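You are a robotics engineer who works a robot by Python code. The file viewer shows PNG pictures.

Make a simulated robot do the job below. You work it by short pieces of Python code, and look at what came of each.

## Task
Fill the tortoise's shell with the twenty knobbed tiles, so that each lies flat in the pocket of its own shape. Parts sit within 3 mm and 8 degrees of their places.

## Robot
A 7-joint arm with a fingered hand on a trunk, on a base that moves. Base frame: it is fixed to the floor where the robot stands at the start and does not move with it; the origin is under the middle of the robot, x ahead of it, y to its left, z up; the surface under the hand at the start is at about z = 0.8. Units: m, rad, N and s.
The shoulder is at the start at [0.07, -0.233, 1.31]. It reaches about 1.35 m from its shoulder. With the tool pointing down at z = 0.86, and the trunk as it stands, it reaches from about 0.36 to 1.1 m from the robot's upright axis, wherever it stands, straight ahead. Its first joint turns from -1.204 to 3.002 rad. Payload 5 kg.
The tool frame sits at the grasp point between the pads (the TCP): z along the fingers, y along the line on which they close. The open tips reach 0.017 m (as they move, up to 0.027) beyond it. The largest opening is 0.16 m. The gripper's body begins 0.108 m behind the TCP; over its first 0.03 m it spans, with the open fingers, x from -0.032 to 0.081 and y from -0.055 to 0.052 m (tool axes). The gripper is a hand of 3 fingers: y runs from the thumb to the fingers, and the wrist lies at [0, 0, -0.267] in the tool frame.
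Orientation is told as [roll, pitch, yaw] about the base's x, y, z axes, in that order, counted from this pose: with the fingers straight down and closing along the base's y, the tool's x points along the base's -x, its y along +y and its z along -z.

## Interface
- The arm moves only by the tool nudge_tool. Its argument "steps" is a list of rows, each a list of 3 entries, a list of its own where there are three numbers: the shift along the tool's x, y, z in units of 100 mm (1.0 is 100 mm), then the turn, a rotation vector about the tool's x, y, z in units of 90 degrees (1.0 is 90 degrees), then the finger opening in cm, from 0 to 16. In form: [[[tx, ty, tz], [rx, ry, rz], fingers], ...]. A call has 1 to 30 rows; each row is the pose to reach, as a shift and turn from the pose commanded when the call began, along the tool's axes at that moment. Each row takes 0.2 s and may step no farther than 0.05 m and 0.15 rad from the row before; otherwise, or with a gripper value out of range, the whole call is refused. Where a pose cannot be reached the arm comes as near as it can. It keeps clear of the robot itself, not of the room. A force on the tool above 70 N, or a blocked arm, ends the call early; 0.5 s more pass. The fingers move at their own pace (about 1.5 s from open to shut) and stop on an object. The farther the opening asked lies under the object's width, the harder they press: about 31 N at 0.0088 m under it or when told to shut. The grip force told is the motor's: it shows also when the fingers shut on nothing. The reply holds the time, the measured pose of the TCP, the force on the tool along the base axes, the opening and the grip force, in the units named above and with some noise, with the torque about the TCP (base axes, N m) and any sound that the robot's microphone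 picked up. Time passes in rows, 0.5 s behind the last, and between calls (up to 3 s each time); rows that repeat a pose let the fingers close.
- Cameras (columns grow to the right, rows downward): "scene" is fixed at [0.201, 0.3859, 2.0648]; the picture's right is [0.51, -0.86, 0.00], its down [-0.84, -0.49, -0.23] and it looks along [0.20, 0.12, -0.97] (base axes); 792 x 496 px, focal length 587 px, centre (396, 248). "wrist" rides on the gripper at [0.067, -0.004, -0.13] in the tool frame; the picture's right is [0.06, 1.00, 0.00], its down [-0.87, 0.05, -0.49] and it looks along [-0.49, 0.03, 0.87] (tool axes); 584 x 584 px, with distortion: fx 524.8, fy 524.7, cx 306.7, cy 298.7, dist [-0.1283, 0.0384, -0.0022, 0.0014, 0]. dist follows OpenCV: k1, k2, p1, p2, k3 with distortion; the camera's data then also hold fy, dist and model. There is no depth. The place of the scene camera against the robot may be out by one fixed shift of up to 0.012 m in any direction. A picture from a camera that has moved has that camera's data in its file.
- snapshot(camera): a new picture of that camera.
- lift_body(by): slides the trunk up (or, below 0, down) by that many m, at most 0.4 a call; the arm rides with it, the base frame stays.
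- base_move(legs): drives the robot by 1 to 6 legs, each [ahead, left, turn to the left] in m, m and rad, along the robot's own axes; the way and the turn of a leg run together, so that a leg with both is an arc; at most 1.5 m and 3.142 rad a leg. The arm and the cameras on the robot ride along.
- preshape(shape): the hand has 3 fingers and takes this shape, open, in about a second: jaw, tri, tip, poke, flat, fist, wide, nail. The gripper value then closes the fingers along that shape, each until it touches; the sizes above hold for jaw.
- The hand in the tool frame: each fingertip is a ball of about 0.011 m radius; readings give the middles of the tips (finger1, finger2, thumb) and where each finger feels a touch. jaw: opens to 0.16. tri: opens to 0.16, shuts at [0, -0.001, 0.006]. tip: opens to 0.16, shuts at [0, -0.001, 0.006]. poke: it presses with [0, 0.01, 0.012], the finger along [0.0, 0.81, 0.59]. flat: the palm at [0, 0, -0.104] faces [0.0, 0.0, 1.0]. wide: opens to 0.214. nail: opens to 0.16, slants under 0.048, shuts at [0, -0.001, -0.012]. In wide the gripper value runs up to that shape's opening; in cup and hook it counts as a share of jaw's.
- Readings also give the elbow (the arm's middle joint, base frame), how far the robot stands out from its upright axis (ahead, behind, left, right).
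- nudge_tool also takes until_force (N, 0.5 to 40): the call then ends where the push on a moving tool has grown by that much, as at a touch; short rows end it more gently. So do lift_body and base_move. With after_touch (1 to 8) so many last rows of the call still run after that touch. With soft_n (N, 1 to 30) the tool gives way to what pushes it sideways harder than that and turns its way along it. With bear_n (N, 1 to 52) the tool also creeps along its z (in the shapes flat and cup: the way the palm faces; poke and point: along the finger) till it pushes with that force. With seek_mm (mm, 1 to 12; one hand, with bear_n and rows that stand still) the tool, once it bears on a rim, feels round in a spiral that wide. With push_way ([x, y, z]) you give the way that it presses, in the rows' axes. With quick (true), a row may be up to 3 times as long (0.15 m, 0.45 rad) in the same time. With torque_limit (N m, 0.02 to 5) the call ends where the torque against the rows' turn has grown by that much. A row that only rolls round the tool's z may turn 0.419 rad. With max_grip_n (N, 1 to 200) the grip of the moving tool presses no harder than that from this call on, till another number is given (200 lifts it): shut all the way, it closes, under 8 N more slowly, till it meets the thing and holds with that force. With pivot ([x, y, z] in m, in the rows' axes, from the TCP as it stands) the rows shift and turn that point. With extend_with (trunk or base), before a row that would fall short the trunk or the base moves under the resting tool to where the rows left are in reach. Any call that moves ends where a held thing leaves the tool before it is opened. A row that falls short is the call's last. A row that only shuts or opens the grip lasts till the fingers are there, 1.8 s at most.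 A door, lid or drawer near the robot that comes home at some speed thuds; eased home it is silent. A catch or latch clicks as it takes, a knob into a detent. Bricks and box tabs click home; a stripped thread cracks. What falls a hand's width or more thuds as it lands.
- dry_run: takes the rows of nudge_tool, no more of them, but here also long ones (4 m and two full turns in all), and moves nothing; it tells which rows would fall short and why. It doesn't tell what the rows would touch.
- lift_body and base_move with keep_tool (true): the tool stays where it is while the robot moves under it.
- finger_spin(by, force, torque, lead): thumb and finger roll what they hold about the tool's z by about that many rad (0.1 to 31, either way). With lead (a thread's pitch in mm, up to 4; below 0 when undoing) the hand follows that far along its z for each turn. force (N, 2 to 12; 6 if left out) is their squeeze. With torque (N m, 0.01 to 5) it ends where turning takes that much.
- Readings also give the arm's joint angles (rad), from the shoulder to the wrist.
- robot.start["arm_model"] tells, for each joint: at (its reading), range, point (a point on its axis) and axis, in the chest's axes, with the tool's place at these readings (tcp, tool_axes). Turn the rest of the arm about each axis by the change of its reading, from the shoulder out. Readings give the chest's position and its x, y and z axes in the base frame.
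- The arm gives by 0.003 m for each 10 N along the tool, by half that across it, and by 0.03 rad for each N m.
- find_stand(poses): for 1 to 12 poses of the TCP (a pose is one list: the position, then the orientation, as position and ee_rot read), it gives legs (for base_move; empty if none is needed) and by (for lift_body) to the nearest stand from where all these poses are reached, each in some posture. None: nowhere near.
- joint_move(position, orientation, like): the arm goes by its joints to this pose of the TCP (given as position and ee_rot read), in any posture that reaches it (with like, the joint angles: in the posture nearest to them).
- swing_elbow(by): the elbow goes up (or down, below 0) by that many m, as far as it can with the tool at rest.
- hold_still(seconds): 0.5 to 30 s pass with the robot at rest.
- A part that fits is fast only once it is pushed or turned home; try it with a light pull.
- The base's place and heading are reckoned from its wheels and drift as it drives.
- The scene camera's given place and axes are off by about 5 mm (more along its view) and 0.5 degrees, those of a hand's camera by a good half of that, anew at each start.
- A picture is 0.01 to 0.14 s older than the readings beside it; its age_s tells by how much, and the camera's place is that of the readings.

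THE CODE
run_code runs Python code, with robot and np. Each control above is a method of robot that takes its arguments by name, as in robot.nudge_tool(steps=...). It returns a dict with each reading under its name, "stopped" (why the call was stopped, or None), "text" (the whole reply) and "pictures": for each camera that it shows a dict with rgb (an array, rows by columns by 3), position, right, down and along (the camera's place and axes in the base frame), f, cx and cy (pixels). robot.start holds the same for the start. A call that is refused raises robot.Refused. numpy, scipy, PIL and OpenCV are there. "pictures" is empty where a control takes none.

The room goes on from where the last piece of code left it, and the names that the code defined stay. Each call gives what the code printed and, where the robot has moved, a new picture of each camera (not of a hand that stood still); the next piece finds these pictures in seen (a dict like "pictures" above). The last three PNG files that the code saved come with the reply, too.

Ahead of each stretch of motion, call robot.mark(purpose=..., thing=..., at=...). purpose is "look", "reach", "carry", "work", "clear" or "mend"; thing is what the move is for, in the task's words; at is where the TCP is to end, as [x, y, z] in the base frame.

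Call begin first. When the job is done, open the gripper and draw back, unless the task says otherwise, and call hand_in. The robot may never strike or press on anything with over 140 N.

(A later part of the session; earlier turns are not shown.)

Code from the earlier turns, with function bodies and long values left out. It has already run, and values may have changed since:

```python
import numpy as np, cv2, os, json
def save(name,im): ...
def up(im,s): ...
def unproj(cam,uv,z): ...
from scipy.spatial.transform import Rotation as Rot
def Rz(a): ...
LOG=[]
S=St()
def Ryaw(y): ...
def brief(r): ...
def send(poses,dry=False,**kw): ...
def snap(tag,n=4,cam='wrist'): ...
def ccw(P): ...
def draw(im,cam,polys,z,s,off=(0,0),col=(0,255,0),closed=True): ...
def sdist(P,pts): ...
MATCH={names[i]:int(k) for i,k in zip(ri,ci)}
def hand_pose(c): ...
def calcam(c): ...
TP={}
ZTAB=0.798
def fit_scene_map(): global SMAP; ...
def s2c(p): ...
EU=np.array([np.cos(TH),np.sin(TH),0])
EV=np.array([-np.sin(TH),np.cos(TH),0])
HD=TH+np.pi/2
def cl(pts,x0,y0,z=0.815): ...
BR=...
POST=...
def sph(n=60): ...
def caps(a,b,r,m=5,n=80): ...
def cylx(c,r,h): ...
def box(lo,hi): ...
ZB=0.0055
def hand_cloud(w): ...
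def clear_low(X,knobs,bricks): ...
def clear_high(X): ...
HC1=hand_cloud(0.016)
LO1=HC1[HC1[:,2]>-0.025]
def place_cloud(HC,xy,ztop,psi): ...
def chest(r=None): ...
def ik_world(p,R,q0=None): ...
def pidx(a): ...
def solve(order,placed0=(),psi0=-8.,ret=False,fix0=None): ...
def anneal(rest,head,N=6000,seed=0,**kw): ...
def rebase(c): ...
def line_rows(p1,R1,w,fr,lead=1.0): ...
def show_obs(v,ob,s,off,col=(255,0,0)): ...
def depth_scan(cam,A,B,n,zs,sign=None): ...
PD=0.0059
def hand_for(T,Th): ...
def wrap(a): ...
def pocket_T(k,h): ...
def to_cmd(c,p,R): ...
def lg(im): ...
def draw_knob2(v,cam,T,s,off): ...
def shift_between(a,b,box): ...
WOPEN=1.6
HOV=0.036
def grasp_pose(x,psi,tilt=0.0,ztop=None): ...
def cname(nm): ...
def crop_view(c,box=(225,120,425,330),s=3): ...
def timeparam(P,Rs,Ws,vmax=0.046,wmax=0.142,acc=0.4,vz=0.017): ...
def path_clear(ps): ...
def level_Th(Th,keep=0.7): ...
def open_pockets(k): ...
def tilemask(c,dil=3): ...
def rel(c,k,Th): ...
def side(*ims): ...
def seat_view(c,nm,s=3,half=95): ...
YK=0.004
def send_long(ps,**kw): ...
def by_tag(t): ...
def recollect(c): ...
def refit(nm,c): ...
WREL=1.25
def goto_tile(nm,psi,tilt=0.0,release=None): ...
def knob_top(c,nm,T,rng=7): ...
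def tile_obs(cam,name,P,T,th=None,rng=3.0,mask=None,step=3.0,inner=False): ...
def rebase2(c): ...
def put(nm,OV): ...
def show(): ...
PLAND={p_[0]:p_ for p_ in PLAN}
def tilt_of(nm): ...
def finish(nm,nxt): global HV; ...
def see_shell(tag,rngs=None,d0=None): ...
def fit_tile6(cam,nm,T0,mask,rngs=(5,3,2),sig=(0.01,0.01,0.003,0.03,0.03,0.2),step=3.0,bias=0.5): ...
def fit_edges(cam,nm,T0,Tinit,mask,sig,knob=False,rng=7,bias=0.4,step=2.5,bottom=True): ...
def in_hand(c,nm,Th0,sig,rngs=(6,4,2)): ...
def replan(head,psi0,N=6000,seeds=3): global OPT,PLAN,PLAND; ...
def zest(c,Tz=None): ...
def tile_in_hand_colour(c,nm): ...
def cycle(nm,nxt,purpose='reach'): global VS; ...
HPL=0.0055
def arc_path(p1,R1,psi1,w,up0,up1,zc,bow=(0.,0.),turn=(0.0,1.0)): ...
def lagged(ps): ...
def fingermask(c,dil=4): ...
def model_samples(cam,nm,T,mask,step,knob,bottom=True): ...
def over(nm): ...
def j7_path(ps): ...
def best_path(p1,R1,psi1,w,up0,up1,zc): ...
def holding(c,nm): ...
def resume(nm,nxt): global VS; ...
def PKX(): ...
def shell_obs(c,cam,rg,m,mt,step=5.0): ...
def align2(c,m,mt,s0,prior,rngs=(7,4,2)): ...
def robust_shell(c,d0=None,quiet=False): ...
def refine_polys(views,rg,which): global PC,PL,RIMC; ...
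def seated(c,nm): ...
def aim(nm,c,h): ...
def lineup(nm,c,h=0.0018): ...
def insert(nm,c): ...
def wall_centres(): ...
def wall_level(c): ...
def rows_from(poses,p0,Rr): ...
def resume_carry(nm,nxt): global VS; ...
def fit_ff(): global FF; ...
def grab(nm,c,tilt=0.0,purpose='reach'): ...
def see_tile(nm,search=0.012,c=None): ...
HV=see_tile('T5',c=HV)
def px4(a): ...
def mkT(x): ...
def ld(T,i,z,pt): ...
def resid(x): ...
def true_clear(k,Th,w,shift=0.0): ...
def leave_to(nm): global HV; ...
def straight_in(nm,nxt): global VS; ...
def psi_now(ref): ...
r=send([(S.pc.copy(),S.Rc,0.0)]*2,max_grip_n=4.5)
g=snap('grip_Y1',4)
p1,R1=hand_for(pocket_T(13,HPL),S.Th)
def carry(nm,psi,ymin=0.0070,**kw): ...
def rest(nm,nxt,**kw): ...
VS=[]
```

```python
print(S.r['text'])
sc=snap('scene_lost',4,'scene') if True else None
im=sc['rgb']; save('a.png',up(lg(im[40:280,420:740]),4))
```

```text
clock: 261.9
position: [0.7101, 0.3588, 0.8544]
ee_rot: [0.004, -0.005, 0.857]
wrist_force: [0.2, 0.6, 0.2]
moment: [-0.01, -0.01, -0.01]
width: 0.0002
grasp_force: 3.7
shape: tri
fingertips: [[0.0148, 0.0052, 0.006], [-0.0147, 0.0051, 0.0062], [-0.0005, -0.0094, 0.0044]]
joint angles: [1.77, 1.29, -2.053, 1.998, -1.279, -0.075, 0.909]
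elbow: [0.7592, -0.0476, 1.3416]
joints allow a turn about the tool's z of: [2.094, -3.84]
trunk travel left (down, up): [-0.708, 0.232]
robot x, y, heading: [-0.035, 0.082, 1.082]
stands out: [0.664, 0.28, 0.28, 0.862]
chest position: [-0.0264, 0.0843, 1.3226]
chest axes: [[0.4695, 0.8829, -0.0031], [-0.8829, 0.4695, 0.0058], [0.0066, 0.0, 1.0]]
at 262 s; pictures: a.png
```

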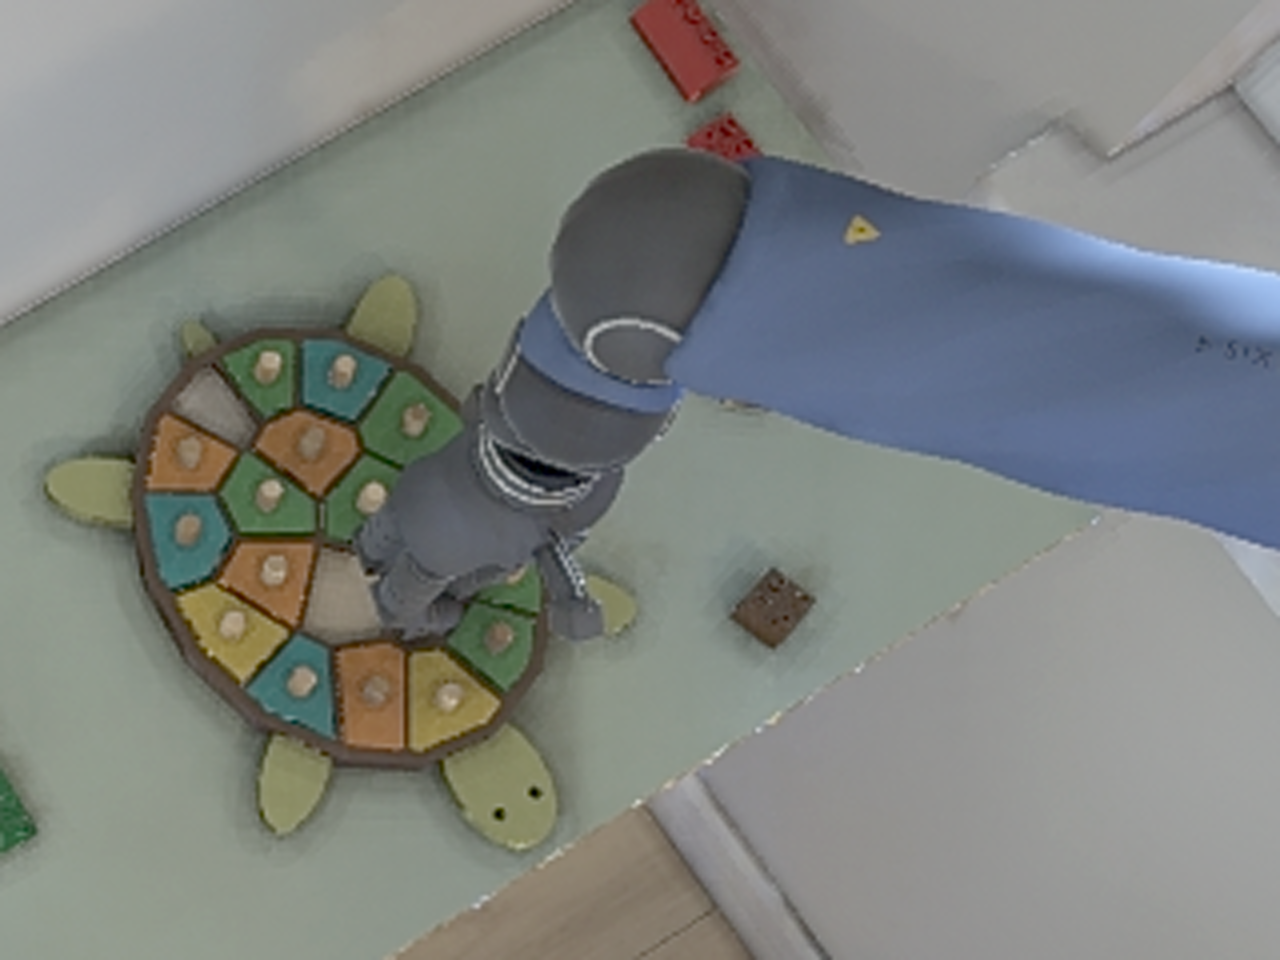

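```python
p,R=hand_pose(g); Rt=R@S.Th0[0]; t=p+R@S.Th0[1]; print(TP['Y1'],HV['x'],t,np.arctan2(Rt[1,0],Rt[0,0]))
TP['Y1']=np.r_[t[:2],np.arctan2(Rt[1,0],Rt[0,0])]
def leave_to(nm,purpose='reach',psi=None):
    global HV
    psi=np.radians(PLAND[nm][2]) if psi is None else psi; pg,Rg=grasp_pose(TP[nm],psi,0.0); p1=pg+[0,0,HOV]; z0=S.pc[2]
    ps,psi1=best_path(p1,Rg,psi,WOPEN,0.025 if z0<0.85 else 0.014,0.003,0.884)
    n=next(i for i,(p,R,w) in enumerate(ps) if p[2]>0.87)+1
    ps=[(p,R,WREL if i<n else w) for i,(p,R,w) in enumerate(ps)]
    robot.mark(purpose=purpose,thing=cname(nm),at=[float(a) for a in pg])
    r=send_long(ps); S.psi=psi1; S.goal=(p1,Rg); brief(r)
    HV=see_tile(nm); VS.append(HV['vis'])
rebase(S.OV)
VS=[]; leave_to('Y1','mend',np.radians(-10)+wrap(TP['Y1'][2])); show(); print(np.degrees(S.psi))
```

```text
[ 0.93868264  0.2637788  -1.26223376] [ 0.93733004  0.26143084 -1.26083553] [0.93885281 0.26128473 0.80902526] -1.1910613486321977
   path rows 11 bow (0, 0) (0, 1) wall clearance 87 j7 0.91..1.49
t 264.4 pos [0.9398 0.2571 0.8625] (u 0.7238 v 0.6523) rot [-0.009, 0.001, -0.265] F [-0.6, 0.1, -0.3] w 0.0155 gf 0.0 stop None
   q [1.778, 1.407, -2.009, 1.543, -1.346, 0.033, 1.48] elbow u,v,z [0.72 0.24 1.33] chest z 1.317 cmd-meas mm [-2.   0.3  2.1]
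Y1 seen; vs map mm/mrad [-2.7  3.5 79.7] dz 1.5 fit px 0.36 frac 0.98 [38 14  8 15 30 13] knob [-0.1  0.1] hand-goal [ 3.4 -1.2 -1.7]
   ok False
-78.24278841778488
at 264 s; pictures: scene, wrist, a.png
```

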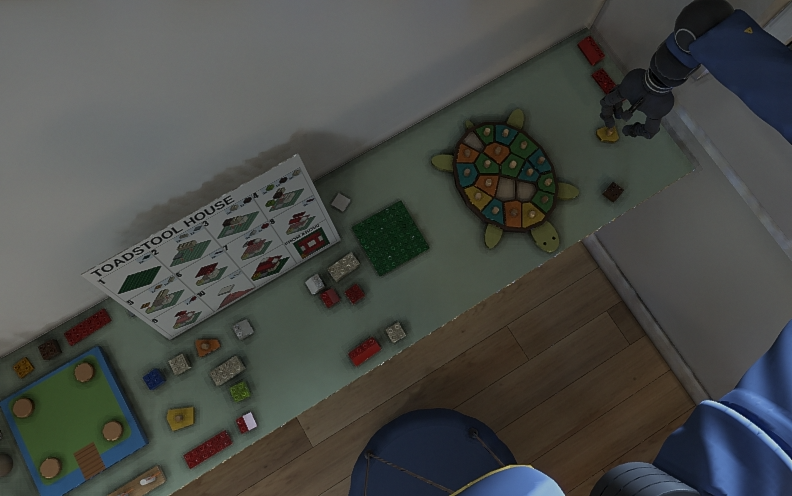

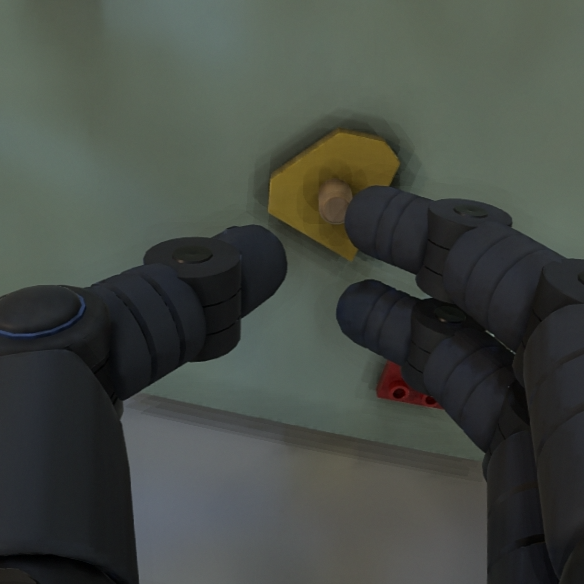

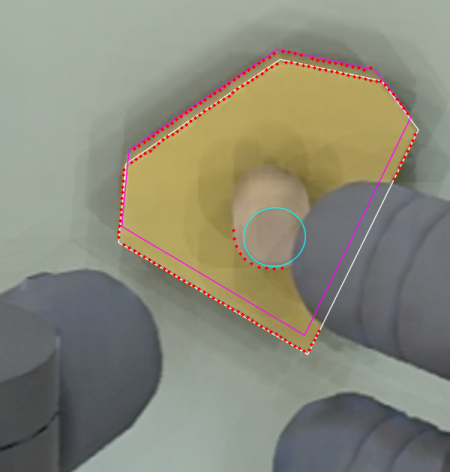

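```python
for c in LOG:
    t=str(c.get('tag',''))
    if t.startswith(('grip_','down_')):
        r=c['r']; tc_=r.get('touch') or [None]*3
        print('%-9s z %.4f zest %.4f'%(t,r['position'][2],zest(c)),'Th',(c['Th'][1]*1000).round(1) if 'Th' in c else '','Fz',r['wrist_force'][2],'tips y',[round(f[1]*1000,1) for f in r['fingertips']],'touch z',[None if x is None else round(x[2]*1000,1) for x in tc_])
```

```text
down_O4   z 0.8267 zest 0.8263 Th  Fz 3.3 tips y [18.0, 18.4, -19.8] touch z [18.5, 17.9, None]
grip_O4   z 0.8266 zest 0.8265 Th  Fz 1.7 tips y [8.7, 8.5, -14.7] touch z [11.4, 5.9, 18.7]
grip_T4   z 0.8285 zest 0.8283 Th [-0.8  5.2 20.8] Fz 0.8 tips y [8.5, 8.9, -11.3] touch z [5.7, 6.1, 5.5]
grip_O3   z 0.8284 zest 0.8282 Th [-0.1  6.4 22.2] Fz -0.2 tips y [5.5, 11.4, -9.9] touch z [6.5, 6.3, 5.2]
grip_O1   z 0.8291 zest 0.8290 Th [-0.5  7.6 20.4] Fz 1.0 tips y [7.2, 7.9, -9.0] touch z [4.6, 5.1, 5.0]
grip_G5   z 0.8311 zest 0.8307 Th [ 0.1  5.6 22.2] Fz 0.7 tips y [7.5, 6.2, -10.0] touch z [7.4, 7.5, 7.3]
down_Y2   z 0.8287 zest 0.8281 Th  Fz -0.7 tips y [17.5, 18.8, -19.8] touch z [None, None, None]
grip_Y2   z 0.8285 zest 0.8279 Th [-0.5  5.3 19.9] Fz 2.0 tips y [7.5, 9.7, -11.9] touch z [5.7, 10.5, 17.1]
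down_G1   z 0.8295 zest 0.8296 Th  Fz -0.1 tips y [18.0, 18.2, -19.8] touch z [None, None, None]
grip_G1   z 0.8286 zest 0.8280 Th [-0.3  7.6 20.5] Fz 0.4 tips y [8.1, 7.3, -9.6] touch z [4.8, 5.5, 6.3]
down_G6   z 0.8287 zest 0.8283 Th  Fz 0.4 tips y [17.9, 19.1, -19.9] touch z [None, None, None]
grip_G6   z 0.8260 zest 0.8268 Th [ 0.   6.7 20.1] Fz -0.3 tips y [10.2, 9.1, -8.9] touch z [5.6, 4.9, 6.0]
down_O2   z 0.8272 zest 0.8281 Th  Fz 1.8 tips y [19.4, 18.3, -19.9] touch z [None, None, 19.3]
grip_O2   z 0.8291 zest 0.8286 Th [-0.1  5.7 21.1] Fz 0.3 tips y [10.2, 8.1, -10.5] touch z [6.2, 6.5, 5.8]
down_Y3   z 0.8280 zest 0.8280 Th  Fz -0.1 tips y [17.5, 18.7, -19.8] touch z [None, None, None]
grip_Y3   z 0.8280 zest 0.8280 Th [-0.5  7.  20.9] Fz 1.1 tips y [7.3, 7.4, -8.9] touch z [5.7, 4.9, 7.0]
down_G5   z 0.8274 zest 0.8274 Th  Fz 0.0 tips y [18.0, 19.0, -20.5] touch z [None, None, None]
grip_G5   z 0.8275 zest 0.8275 Th [-0.3  6.1 20.8] Fz 0.0 tips y [10.4, 7.6, -9.8] touch z [6.2, 4.8, 8.9]
down_G3   z 0.8294 zest 0.8296 Th  Fz 0.5 tips y [19.8, 18.8, -20.3] touch z [None, None, None]
grip_G3   z 0.8284 zest 0.8284 Th [-0.2  5.9 20.9] Fz -0.8 tips y [7.9, 8.9, -9.4] touch z [6.2, 5.9, 7.0]
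down_T1   z 0.8300 zest 0.8299 Th  Fz -0.5 tips y [19.4, 17.0, -20.0] touch z [None, None, None]
grip_T1   z 0.8290 zest 0.8290 Th [ 0.4  4.6 21.3] Fz -0.1 tips y [9.2, 7.7, -11.2] touch z [6.9, 6.1, 5.1]
down_G2   z 0.8271 zest 0.8272 Th  Fz 1.0 tips y [18.3, 17.9, -20.3] touch z [None, 18.4, None]
grip_G2   z 0.8272 zest 0.8276 Th [ 0.3  4.8 20.4] Fz 1.5 tips y [10.3, 8.4, -12.8] touch z [9.8, 13.7, 18.9]
down_T5   z 0.8287 zest 0.8278 Th  Fz 0.1 tips y [18.6, 18.1, -20.6] touch z [None, 18.6, None]
grip_T5   z 0.8282 zest 0.8281 Th [ 0.   3.1 19.9] Fz 0.7 tips y [9.3, 7.5, -19.1] touch z [11.5, 13.0, 18.6]
down_T3   z 0.8312 zest 0.8309 Th  Fz 0.2 tips y [19.3, 18.0, -19.7] touch z [None, None, None]
grip_T3   z 0.8273 zest 0.8280 Th [ 0.3  4.9 20.6] Fz 3.1 tips y [8.5, 8.9, -10.8] touch z [7.7, 5.4, 14.2]
down_G4   z 0.8282 zest 0.8278 Th  Fz 0.2 tips y [18.0, 19.1, -20.6] touch z [None, None, None]
grip_G4   z 0.8284 zest 0.8280 Th [ 0.4  4.7 19.9] Fz 0.1 tips y [7.5, 8.1, -11.2] touch z [5.3, 6.4, 5.2]
down_T2   z 0.8284 zest 0.8285 Th  Fz 0.5 tips y [18.7, 19.3, -20.4] touch z [None, None, None]
grip_T2   z 0.8276 zest 0.8282 Th [-0.6  5.2 21.1] Fz 3.1 tips y [7.4, 10.1, -11.2] touch z [7.0, 7.2, 13.2]
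down_Y1   z 0.8287 zest 0.8292 Th  Fz 1.1 tips y [18.0, 18.0, -20.1] touch z [None, None, None]
grip_Y1   z 0.8272 zest 0.8277 Th [-0.2  4.8 20.7] Fz -0.5 tips y [8.6, 8.5, -17.5] touch z [9.2, 5.5, 18.9]
grip_Y1   z 0.8307 zest 0.8304 Th [-0.6  4.3 20.7] Fz 0.0 tips y [8.6, 8.5, -13.6] touch z [6.0, 5.4, None]
grip_Y1   z 0.8304 zest 0.8301 Th [-0.5  4.  20.8] Fz -0.3 tips y [7.0, 8.5, -13.4] touch z [5.8, 6.1, 4.4]
at 264 s; pictures: none, as the robot has not moved
```

```python
ZG=0.8287; HV['ok']=True
_grab=grab
def grab(nm,c,tilt=0.0,purpose='reach'):
    g=_grab(nm,c,tilt,purpose)
    if g is not None:
        t=(S.r.get('touch') or [None]*3)[2]; f=S.r['fingertips'][2]
        if t is None or f[1]<-0.0135 or zest(g)>0.8299: print('   thumb not shut on the knob, or too high'); g['ok']=False
    return g
cycle('Y1','O5','mend')
```

```text
down: z 0.8307 (0.8304 0.8314) depth 22.4 knob in hand [-1.   3.9] frac 0.96 F [0.4, -1.2, 0.4] touch [] None
   shut: trim mm [ 0.   0.  -2.3] z 0.8275 F [-0.7, -0.2, 0.1] [[0.0149, 0.0082, 0.006], [-0.0155, 0.0114, 0.0052], [-0.0003, -0.0114, 0.0052]] [[0.0056, 0.0064, 0.0059], [-0.0069, 0.0076, 0.0054], [0.0001, -0.0039, 0.0078]]
   in hand mm [-1.   5.5 20.6] change [-0.4  0.3  0.3] deg [ 0.2  0.2 -0.4] fit 0.14 frac 0.95 [ 6  6  6 20 43  0] sd [0.18 0.1 ] 0.4
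   path rows 13 bow (0, 0) (0, 1) wall clearance 94 j7 0.93..1.50
t 269.8 pos [0.7121 0.3565 0.8518] (u 0.4757 v 0.6386) rot [-0.005, -0.004, 0.84] F [0.5, 0.2, -0.8] w 0.0 gf 2.7 stop None
   q [1.784, 1.286, -2.066, 1.998, -1.285, -0.075, 0.929] elbow u,v,z [0.7  0.3  1.34] chest z 1.3179 cmd-meas mm [-0.3 -0.4  0.9]
   [[0.0154, 0.0064, 0.0057], [-0.0146, 0.0096, 0.0063], [0.0, -0.0098, 0.0035]] [[0.0059, 0.0069, 0.0048], [-0.0062, 0.0092, 0.0058], [0.0015, -0.0002, 0.005]] psi -15
   shell fit [ 0.8 -0.2  0.3 -1.  -0.8 -0.5] n 205 px 0.11 sd [0.13 0.15 0.2 ]
   in hand mm [-0.6  7.  20.7] change [-0.1 -0.   0.1] deg [ 0.2  0.3 -1.6] fit 0.21 frac 1.00 [ 2  4  9 24 43  0] sd [0.17 0.1 ] 0.3
   tile vs pocket mm [-0.2  1.1 10.3] deg [-0.3  0.1  1.6]
   correction mm [ 0.  -1.  -2.6]
   F [0.0, 0.4, 0.4] None
   shell fit [-0.2 -0.   0.  -1.5 -1.   1.5] n 198 px 0.13 sd [0.13 0.16 0.21]
   in hand mm [-0.7  7.  20.3] change [-0.  -0.  -0.2] deg [-0.  -0.  -0.1] fit 0.13 frac 1.00 [ 1  2  8 24 43  0] sd [0.17 0.1 ] 0.4
   tile vs pocket mm [0.8 0.2 8.7] deg [0.1 0.2 0.4]
   last move mm [-0.8 -0.2 -9.2]
t 271.7 pos [0.71   0.3564 0.8409] (u 0.4739 v 0.6376) rot [-0.002, -0.002, 0.809] F [-0.8, 0.7, 1.6] w 0.0 gf 3.3 stop None
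   q [1.763, 1.286, -2.066, 1.991, -1.265, -0.084, 0.953] elbow u,v,z [0.7  0.3  1.34] chest z 1.3179 cmd-meas mm [ 1.8 -0.2 -0.4]
   [[0.0154, 0.0064, 0.0057], [-0.0146, 0.0096, 0.0063], [0.0, -0.0098, 0.0035]] [[0.0062, 0.0073, 0.0052], [-0.0094, 0.007, 0.0102], [0.0008, -0.0047, 0.009]]
   shell fit [ 0.9  0.6 -0.6 -0.1 -0.7  1.2] n 203 px 0.12 sd [0.13 0.16 0.21]
   tile vs pocket mm [-0.2 -0.  -0.4] deg [ 0.1  0.2 -0.1] pressed extra 0.5
   path rows 22 bow (0, 0) (0, 1) wall clearance 49 j7 0.95..1.66
   released: F [-0.4, 0.6, 3.1] w 0.0145 [[0.0148, 0.0169, 0.0056], [-0.0152, 0.0184, 0.0058], [0.0003, -0.0207, 0.0043]] [[0.0158, 0.0155, 0.0179], [-0.0136, 0.0147, 0.0184], None]
   shell fit [-0.1  0.7 -0.1  0.4 -1.3  1.8] n 230 px 0.14 sd [0.11 0.14 0.2 ]
   seat Y1 knob top off mm (array([-0.4, -0.2]), 53, 0.7) colour 0.82
t 278.2 pos [0.0534 0.7633 0.8624] (u -0.2956 v 0.7058) rot [0.002, -0.001, 1.079] F [0.6, 0.6, -0.3] w 0.0162 gf 0.0 stop None
   q [1.707, -0.072, -1.939, 1.639, -1.183, 0.106, 1.71] elbow u,v,z [0.1  0.68 1.38] chest z 1.317 cmd-meas mm [0.1 0.9 2.2]
   stands out v 0.762
O5 seen; vs map mm/mrad [  1.3  -1.9 -11.7] dz 1.2 fit px 0.21 frac 0.97 [43  5  3 45 15] knob [-0.   0.1] hand-goal [-0.1 -1.8 -2.6]
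   ok True
at 278 s; pictures: scene, wrist, a.png
```

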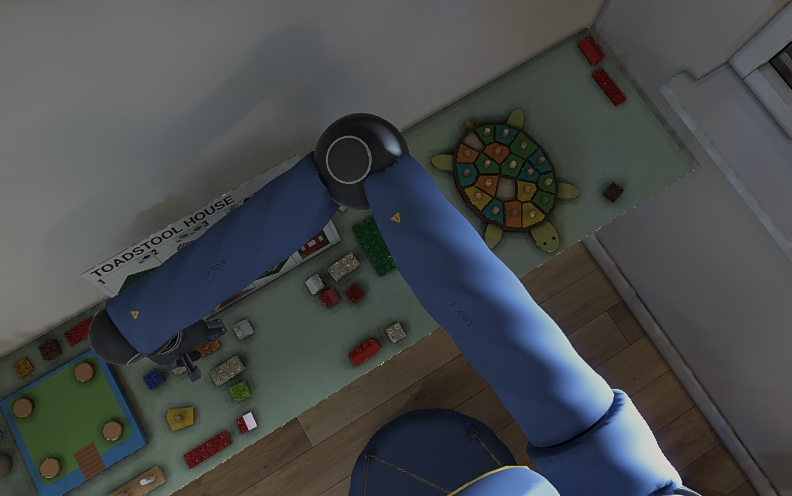

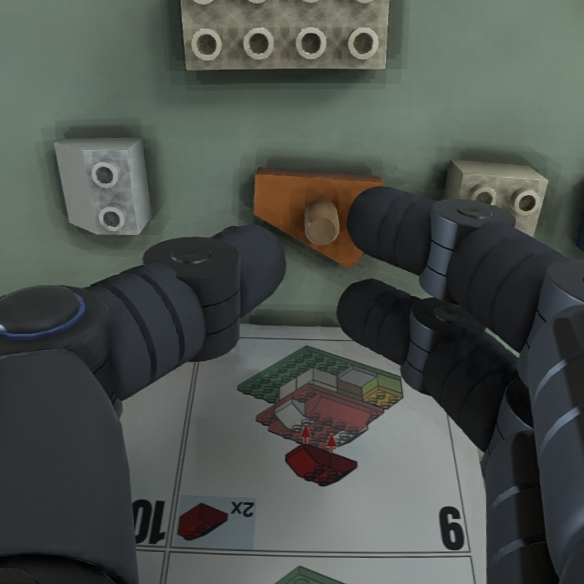

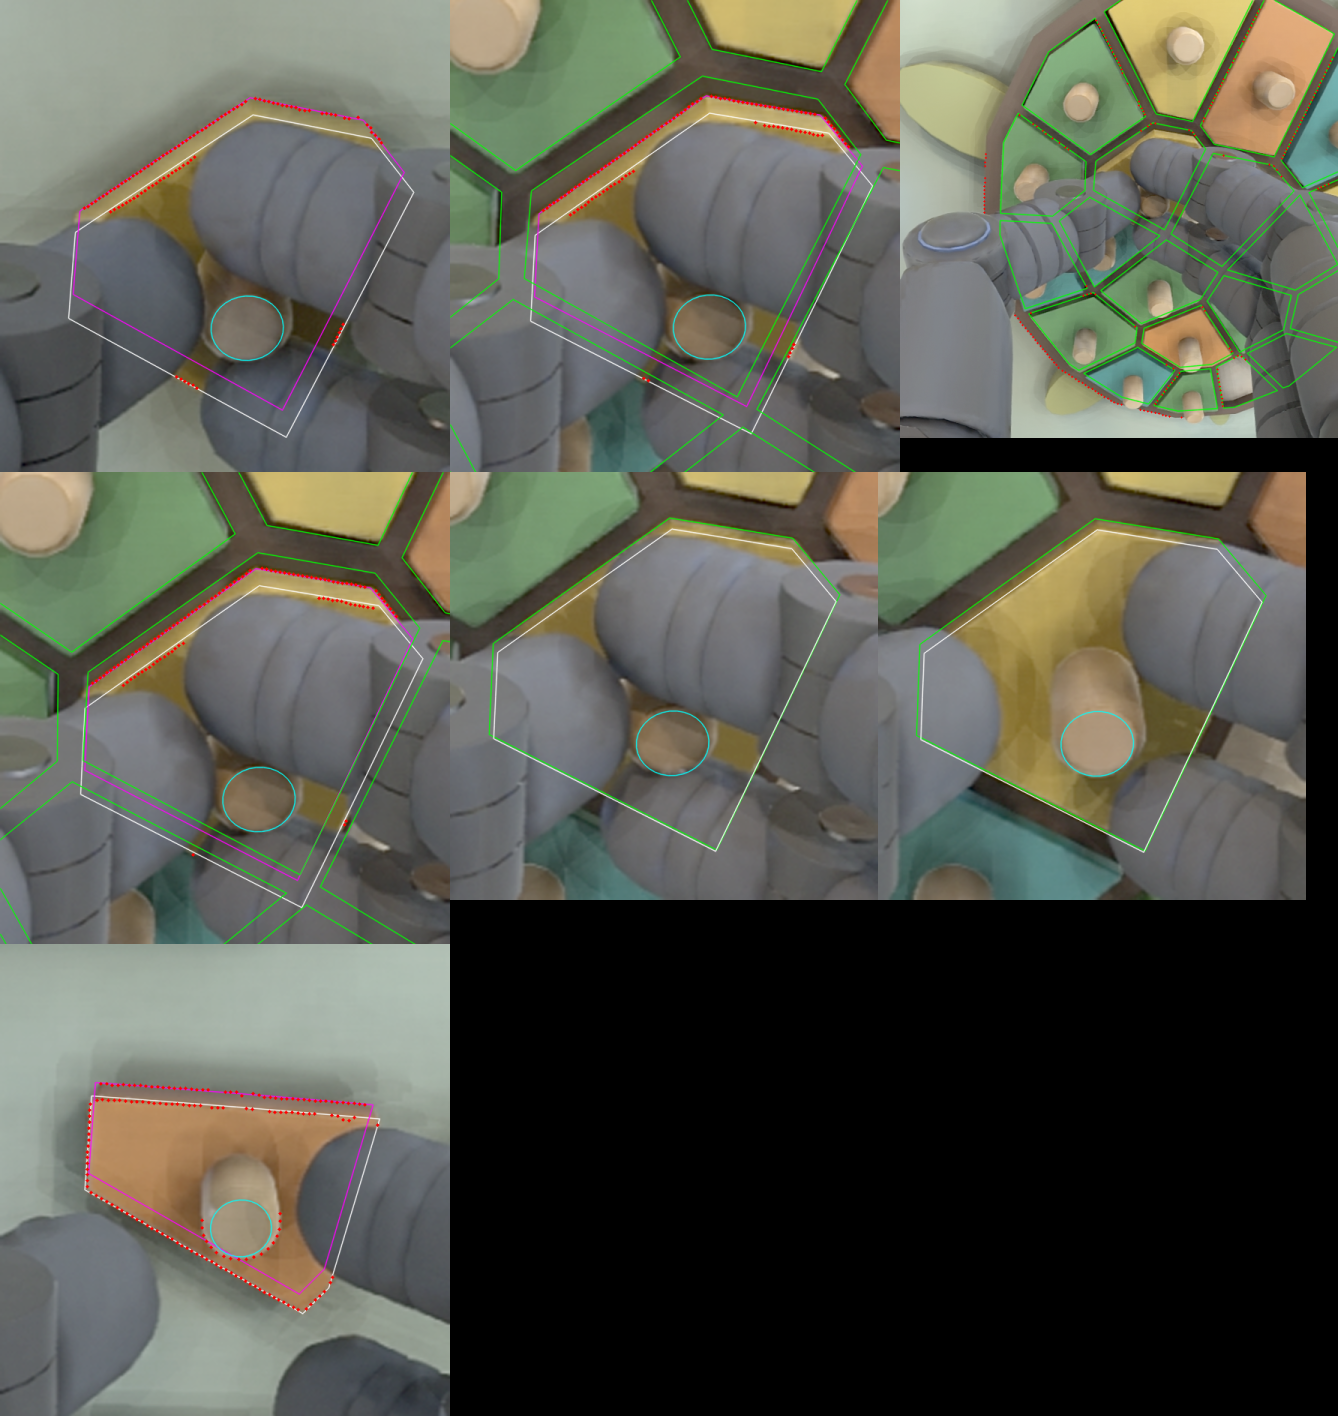

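```python
cam=calcam(HV)
v=lg(HV['rgb']); 
for Pq in BR:
    if sdist(Pq,TP['O5'][None,:2])[0][0]<0.08: draw(v,cam,[Pq],ZTAB+0.016,1)
save('a.png',up(v[100:380,0:584],3)[:, :])
pb=unproj(cam,np.array([[245,324.],[335,326.]]),ZTAB); print('poster foot v',pb@EV, POST)
pg=np.r_[HV['x'][:2],0]-S.Rc@np.array([0,YK,ZB]); pg[2]=0.8275
X=HC1@S.Rc.T+pg; print('clear high',clear_high(X))
```

```text
poster foot v [0.76183113 0.76151405] {'u0': np.float64(-0.3678722116208419), 'u1': np.float64(0.06083598080271429), 'v0': np.float64(0.7594571389886996), 'v1': np.float64(0.867911263291898), 'h': 0.27}
clear high 0.033987439223972196
at 278 s; pictures: a.png
```

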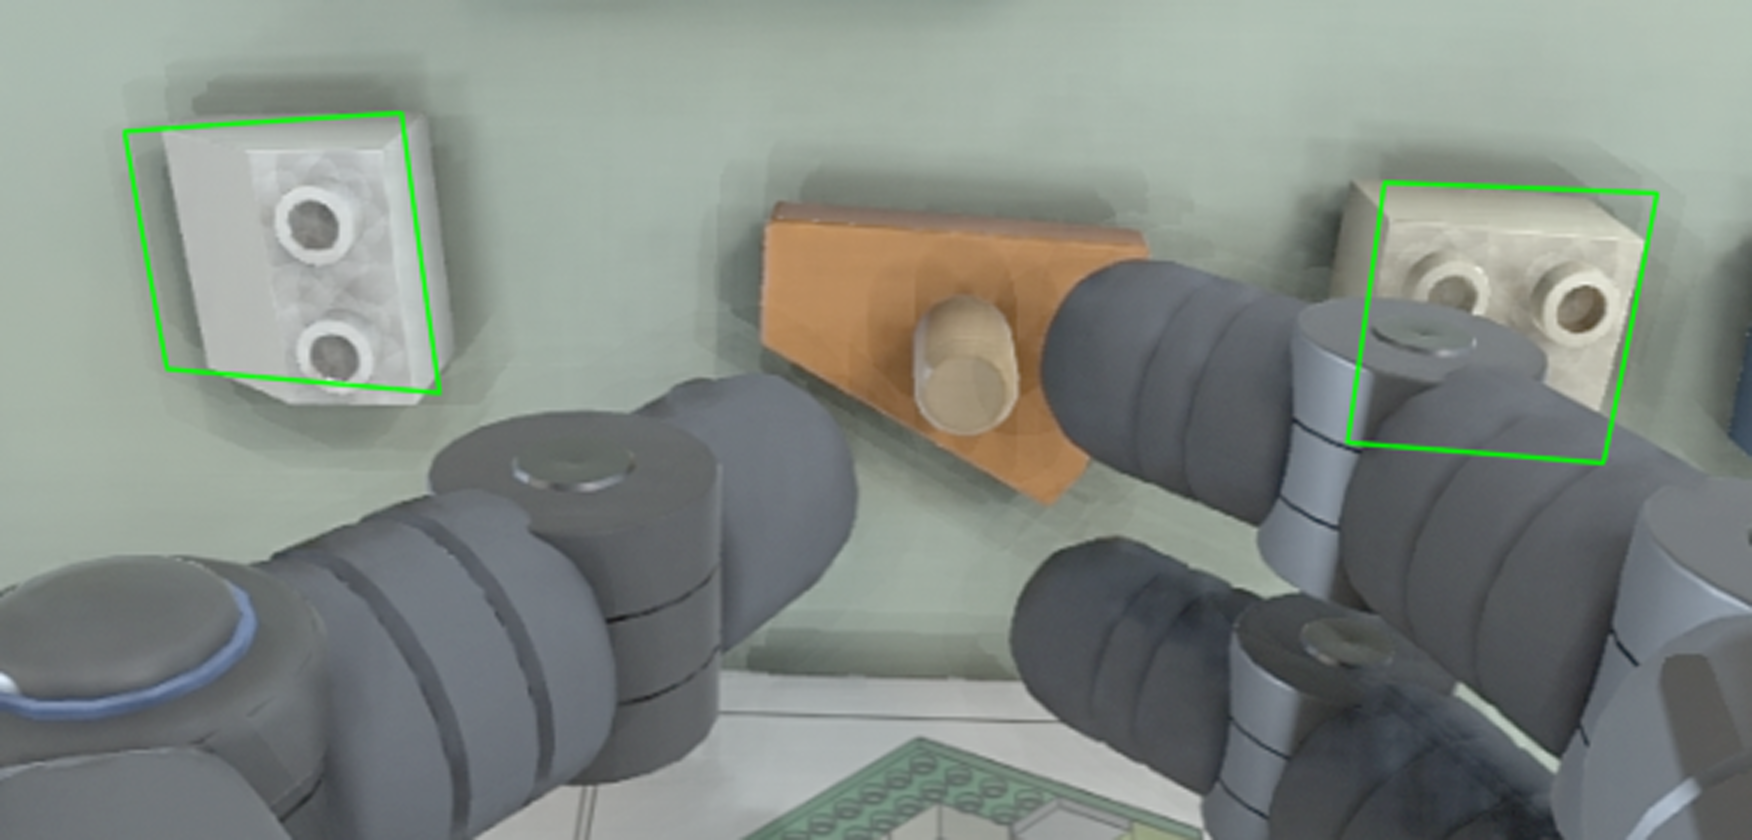

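```python
f3=lambda p:(np.array(p,float)+.5)/3-.5+[0,100]
b0=unproj(cam,f3([[1352,182],[1592,197]]),ZTAB+0.0006)
for h in (0.016,0.019,0.022): print(h,((unproj(cam,f3([[1392,222],[1645,238]]),ZTAB+0.0006+h)-b0)*1000).round(1)[:,:2].tolist())
e=b0[1,:2]-b0[0,:2]; L=np.linalg.norm(e); e/=L; n=np.array([-e[1],e[0]]); n*=np.sign(n@EV[:2]); Pb=ccw(np.array([b0[0,:2],b0[1,:2],b0[1,:2]+n*L,b0[0,:2]+n*L])); print(L)
Xl=LO1@S.Rc.T+pg; print('clear to beige brick (25 mm high box) mm',clear_low(Xl,[],[Pb])*1000)
b1=unproj(cam,f3([[428,115],[455,365]]),ZTAB+0.0006)[:,:2]; Pw=ccw(np.array([b1[0],b1[1],b1[1]+EU[:2]*.03,b1[0]+EU[:2]*.03])); print('white',clear_low(Xl,[],[Pw])*1000)
print(true_clear(7,(np.array(S.Rc.T@Rz(HV['x'][2])),np.array([0,0.004,0.0205])),0.0125))
```

```text
0.016 [[-0.5, 0.9], [-0.1, 0.8]]
0.019 [[0.0, -0.3], [0.8, -0.6]]
0.022 [[0.5, -1.4], [1.8, -2.0]]
0.03188949993035913
clear to beige brick (25 mm high box) mm 9.09767110481154
white 22.687406602771638
{6: np.float64(7.4), 17: np.float64(11.8), 16: np.float64(22.2), 8: np.float64(14.2), 9: np.float64(31.2)}
at 278 s; pictures: none, as the robot has not moved
```

```python
cycle('O5','Y4')
```

```text
(edge 3 left out)
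   down: z 0.8287 (0.8291 0.8274) depth 21.7 knob in hand [0.7 4.9] frac 0.95 F [0.0, -0.5, 0.7] touch [] None
   shut: trim mm [0. 0. 0.] z 0.8284 F [1.3, 0.7, 0.5] [[0.0152, 0.0096, 0.0063], [-0.0141, 0.0053, 0.0058], [-0.0003, -0.0102, 0.004]] [[0.0051, 0.0081, 0.0061], [-0.0066, 0.0054, 0.0051], [-0.0015, 0.0, 0.0044]]
   in hand mm [-0.4  6.4 21.6] change [-0.7  0.7  0.1] deg [-0.  -0.1 -2.5] fit 0.23 frac 1.00 [ 0  0  8 31 13] sd [0.23 0.09] 0.6
   path rows 22 bow (0, 0.08) (0.3, 1) wall clearance 31 j7 1.56..1.71
t 286.3 pos [0.7475 0.5127 0.8574] (u 0.4371 v 0.7941) rot [0.001, -0.007, 0.028] F [-0.3, 0.3, 0.0] w 0.0002 gf 3.7 stop None
   q [1.82, 0.988, -2.157, 1.7, -1.183, 0.075, 1.744] elbow u,v,z [0.62 0.44 1.38] chest z 1.3182 cmd-meas mm [-0.3 -1.9 -3.7]
   [[0.0152, 0.0096, 0.0063], [-0.0141, 0.0053, 0.0058], [0.0002, -0.009, 0.0047]] [[0.0061, 0.0092, 0.0057], [-0.0073, 0.0062, 0.005], [-0.0034, 0.0, 0.0048]] psi -62
   shell fit [ 0.7  0.3 -1.4  1.1 -0.3 -0. ] n 151 px 0.12 sd [0.14 0.13 0.19]
   in hand mm [-0.7  6.8 21.7] change [-0.4 -0.2  0. ] deg [0.  0.1 0.7] fit 0.10 frac 0.98 [ 0  0  6 28 13] sd [0.24 0.09] 0.6
   tile vs pocket mm [ 0.2  1.9 14.7] deg [-0.1 -0.5 -0.4]
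   correction mm [-0.2 -1.5 -7. ]
   F [0.3, -0.1, 0.5] None
   shell fit [ 0.9  1.2 -0.4 -0.3  0.4  0.3] n 148 px 0.11 sd [0.13 0.12 0.18]
   in hand mm [-0.8  6.7 21.7] change [-0.1 -0.   0. ] deg [0.1 0.1 0.1] fit 0.10 frac 1.00 [ 0  0  6 28 13] sd [0.25 0.09] 0.6
   tile vs pocket mm [1.  0.  7.7] deg [-0.2 -0.4 -0.1]
   last move mm [-1.   0.  -9.4]
t 288.4 pos [0.7464 0.5105 0.8418] (u 0.4371 v 0.7916) rot [-0.001, -0.004, 0.036] F [0.8, -2.2, 0.8] w 0.0002 gf 3.3 stop None
   q [1.819, 0.979, -2.185, 1.696, -1.154, 0.075, 1.738] elbow u,v,z [0.62 0.45 1.38] chest z 1.3146 cmd-meas mm [-0.5  0.4 -0.7]
   [[0.0153, 0.0087, 0.006], [-0.0141, 0.0053, 0.0058], [0.0002, -0.009, 0.0047]] [[0.0058, 0.0087, 0.007], [-0.0071, 0.0058, 0.0049], [-0.0018, -0.0017, 0.0082]]
   shell fit [ 0.   1.4 -0.5  0.4  0.9 -0. ] n 152 px 0.11 sd [0.12 0.11 0.16]
   tile vs pocket mm [-0.3  0.5 -1.1] deg [-0.2 -0.4 -0.1] pressed extra 1.6
   path rows 24 bow (0.04, 0) (0, 1) wall clearance 34 j7 1.73..2.67
   released: F [0.4, -0.2, 2.1] w 0.012 [[0.0148, 0.0168, 0.0061], [-0.0147, 0.0178, 0.0076], [0.0, -0.0172, 0.0049]] [[0.0196, 0.0146, 0.0192], None, [0.005, -0.0194, 0.0187]]
   shell fit [ 0.9  1.6 -0.6  0.2  1.1  1.6] n 169 px 0.11 sd [0.12 0.11 0.16]
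   seat O5 knob top off mm (array([-0.7,  0.2]), 53, 0.52) colour 1.00
t 294.9 pos [-0.0962  0.721   0.8674] (u -0.4102 v 0.6007) rot [0.003, 0.005, 0.247] F [0.0, 0.3, 1.3] w 0.0167 gf 0.1 stop None
   q [1.665, -0.265, -1.859, 1.618, -1.25, 0.072, 2.719] elbow u,v,z [-0.    0.66  1.36] chest z 1.3183 cmd-meas mm [ 0.5 -0.8 -2.8]
   stands out v 0.748
Y4 seen; vs map mm/mrad [ 2.5 -0.3 -2.8] dz 0.8 fit px 0.19 frac 0.94 [ 9 29  0 20 43] knob [-0.1 -0. ] hand-goal [ 0.7 -0.3  3.2]
   ok True
at 295 s; pictures: scene, wrist, a.png
```

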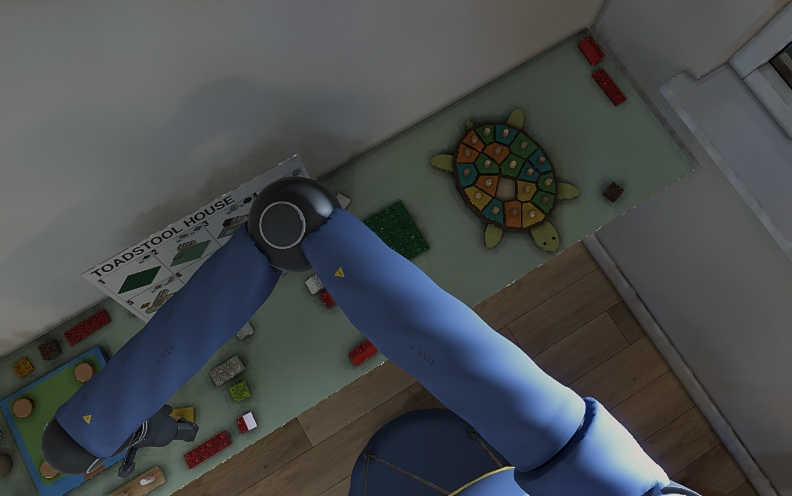

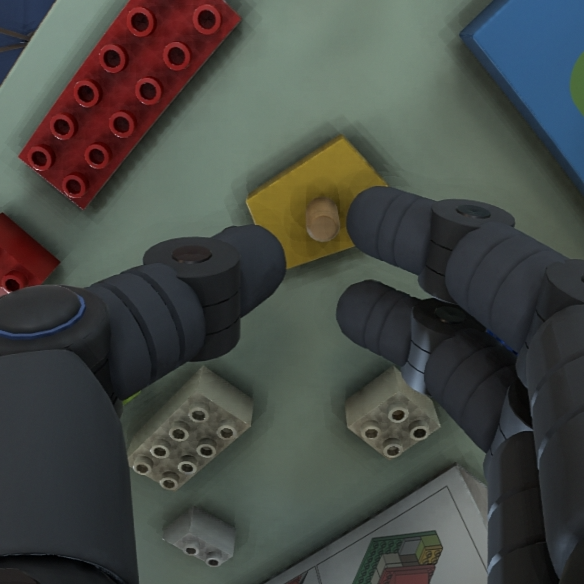

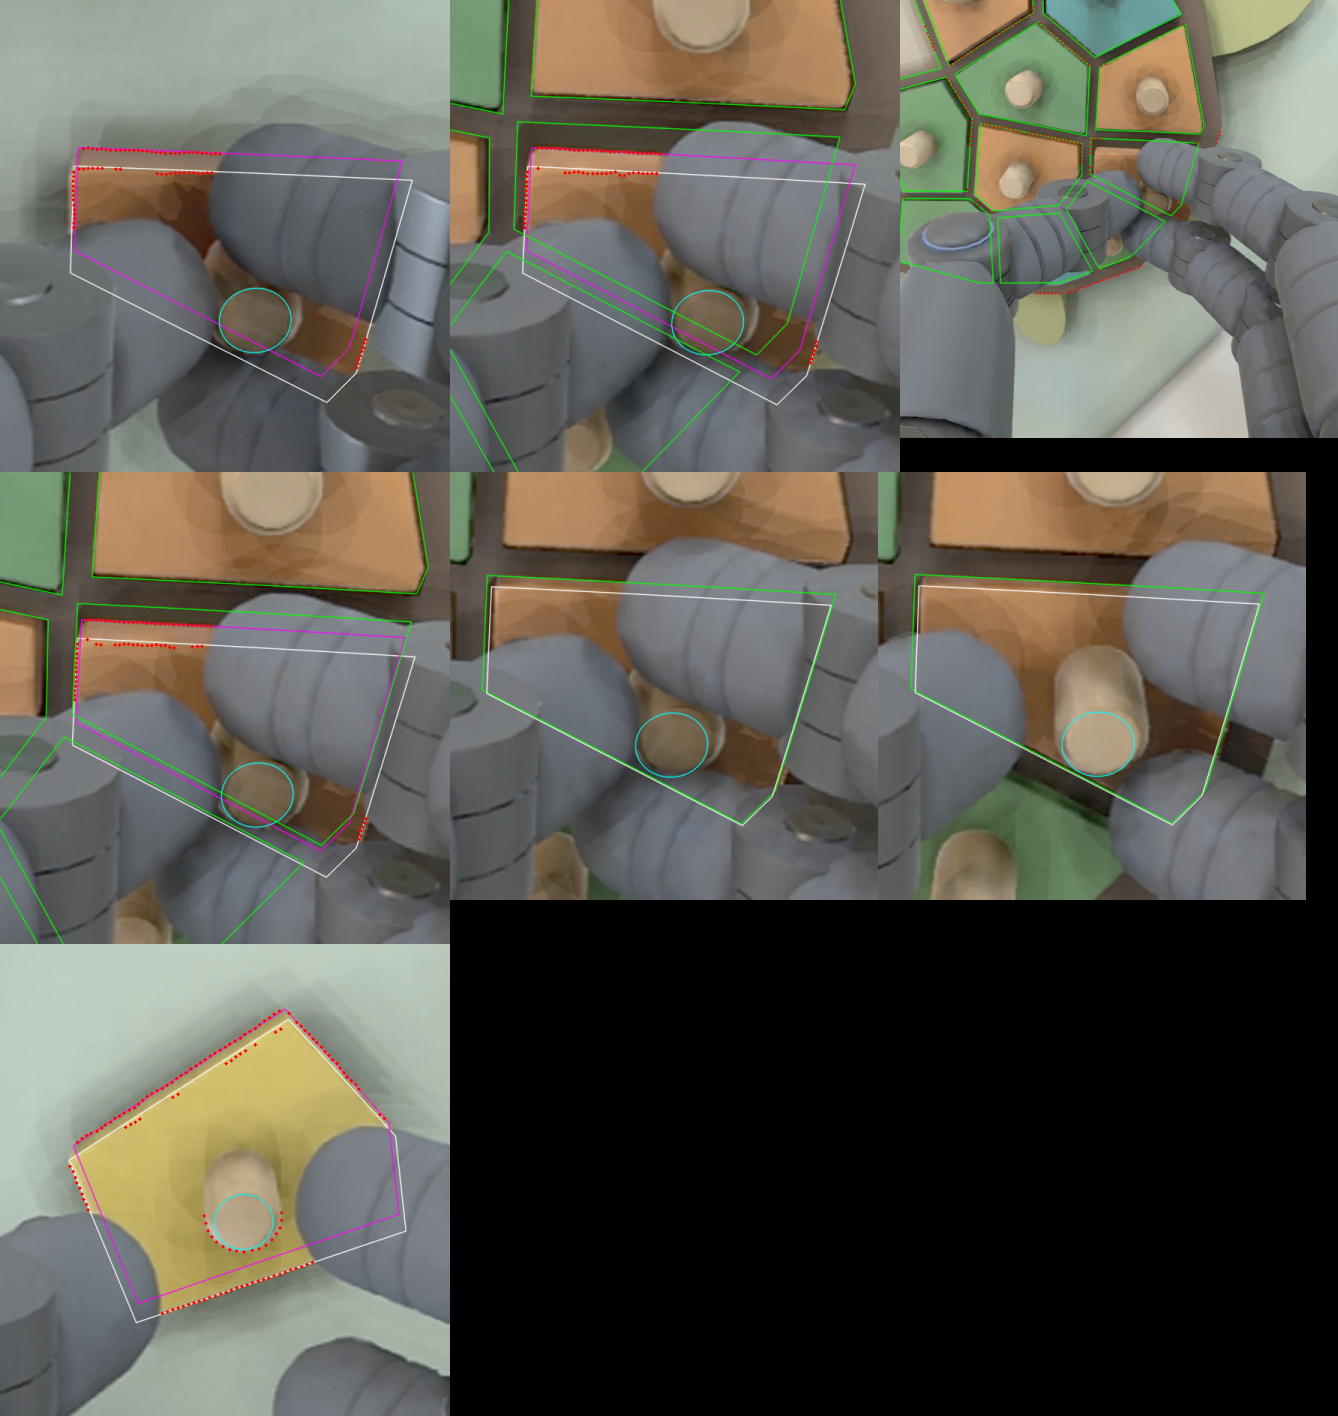

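```python
cycle('Y4',None)
```

```text
down: z 0.8282 (0.8281 0.8283) depth 20.4 knob in hand [0.5 4.3] frac 0.97 F [-0.9, -0.2, 0.2] touch [] None
   shut: trim mm [0. 0. 0.] z 0.8286 F [-1.4, 0.6, 1.3] [[0.0142, 0.0082, 0.0069], [-0.015, 0.009, 0.0067], [0.0002, -0.0104, 0.0053]] [[0.0063, 0.0065, 0.0072], [-0.0055, 0.0081, 0.007], [-0.0026, -0.0047, 0.0105]]
   in hand mm [-0.4  5.3 21.2] change [-0.7 -0.1  0.2] deg [-0.   0.   1.7] fit 0.13 frac 0.96 [ 1 17  0 23 65] sd [0.16 0.1 ] 0.2
   path rows 25 bow (0, 0) (0, 1) wall clearance 114 j7 0.30..2.65
t 303.6 pos [0.6941 0.3992 0.855 ] (u 0.4404 v 0.6687) rot [-0.003, 0.001, 1.489] F [0.0, 0.2, 0.3] w 0.0 gf 2.8 stop None
   q [1.878, 1.176, -2.196, 1.981, -1.216, -0.033, 0.354] elbow u,v,z [0.68 0.35 1.37] chest z 1.3171 cmd-meas mm [ 0.2 -0.  -1.8]
   [[0.0158, 0.0062, 0.0062], [-0.0149, 0.009, 0.0068], [-0.0005, -0.0066, 0.0048]] [[0.0071, 0.0069, 0.0049], [-0.0055, 0.0104, 0.0059], [0.004, 0.002, 0.005]] psi 22
   shell fit [-0.2 -0.1  0.7  0.3 -1.2 -0.1] n 233 px 0.13 sd [0.11 0.11 0.27]
   in hand mm [-0.8  8.9 21.4] change [-0.5  1.9  0.3] deg [0.1 0.2 0.4] fit 0.11 frac 0.94 [ 3  8  0 24 66] sd [0.17 0.09] 0.2
   tile vs pocket mm [-1.9  1.4 12.2] deg [-0.1 -0.3 -0.4]
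   correction mm [ 1.6 -1.1 -4.5]
   F [-1.1, -0.8, 0.0] None
   shell fit [ 1.2 -1.1 -0.8 -0.7 -0.6  0.7] n 243 px 0.13 sd [0.09 0.1  0.25]
   in hand mm [-0.4  9.6 21. ] change [ 0.4  0.7 -0.2] deg [ 0.  -0.   0.1] fit 0.07 frac 0.91 [ 0 11  0 24 66] sd [0.17 0.1 ] 0.2
   tile vs pocket mm [-1.2  0.   7.4] deg [ 0.1 -0.1  0.1]
   last move mm [ 1.2 -0.  -8.3]
t 305.8 pos [0.6981 0.3974 0.8411] (u 0.4448 v 0.6689) rot [0.0, 0.001, 1.498] F [-0.6, 0.9, 0.0] w 0.0 gf 3.3 stop None
   q [1.857, 1.178, -2.199, 1.967, -1.199, -0.044, 0.333] elbow u,v,z [0.68 0.35 1.37] chest z 1.3171 cmd-meas mm [-2.3  2.2  0.4]
   [[0.0158, 0.0062, 0.0062], [-0.0149, 0.009, 0.0068], [-0.0005, -0.0066, 0.0048]] [None, [-0.007, 0.0108, 0.0054], None]
   shell fit [ 0.3 -0.8 -0.3  0.1  0.   1.6] n 275 px 0.15 sd [0.09 0.1  0.23]
   tile vs pocket mm [ 0.1 -1.1 -0.5] deg [ 0.1 -0.1  0. ] pressed extra 0.9
at 306 s; pictures: scene, wrist, a.png
```

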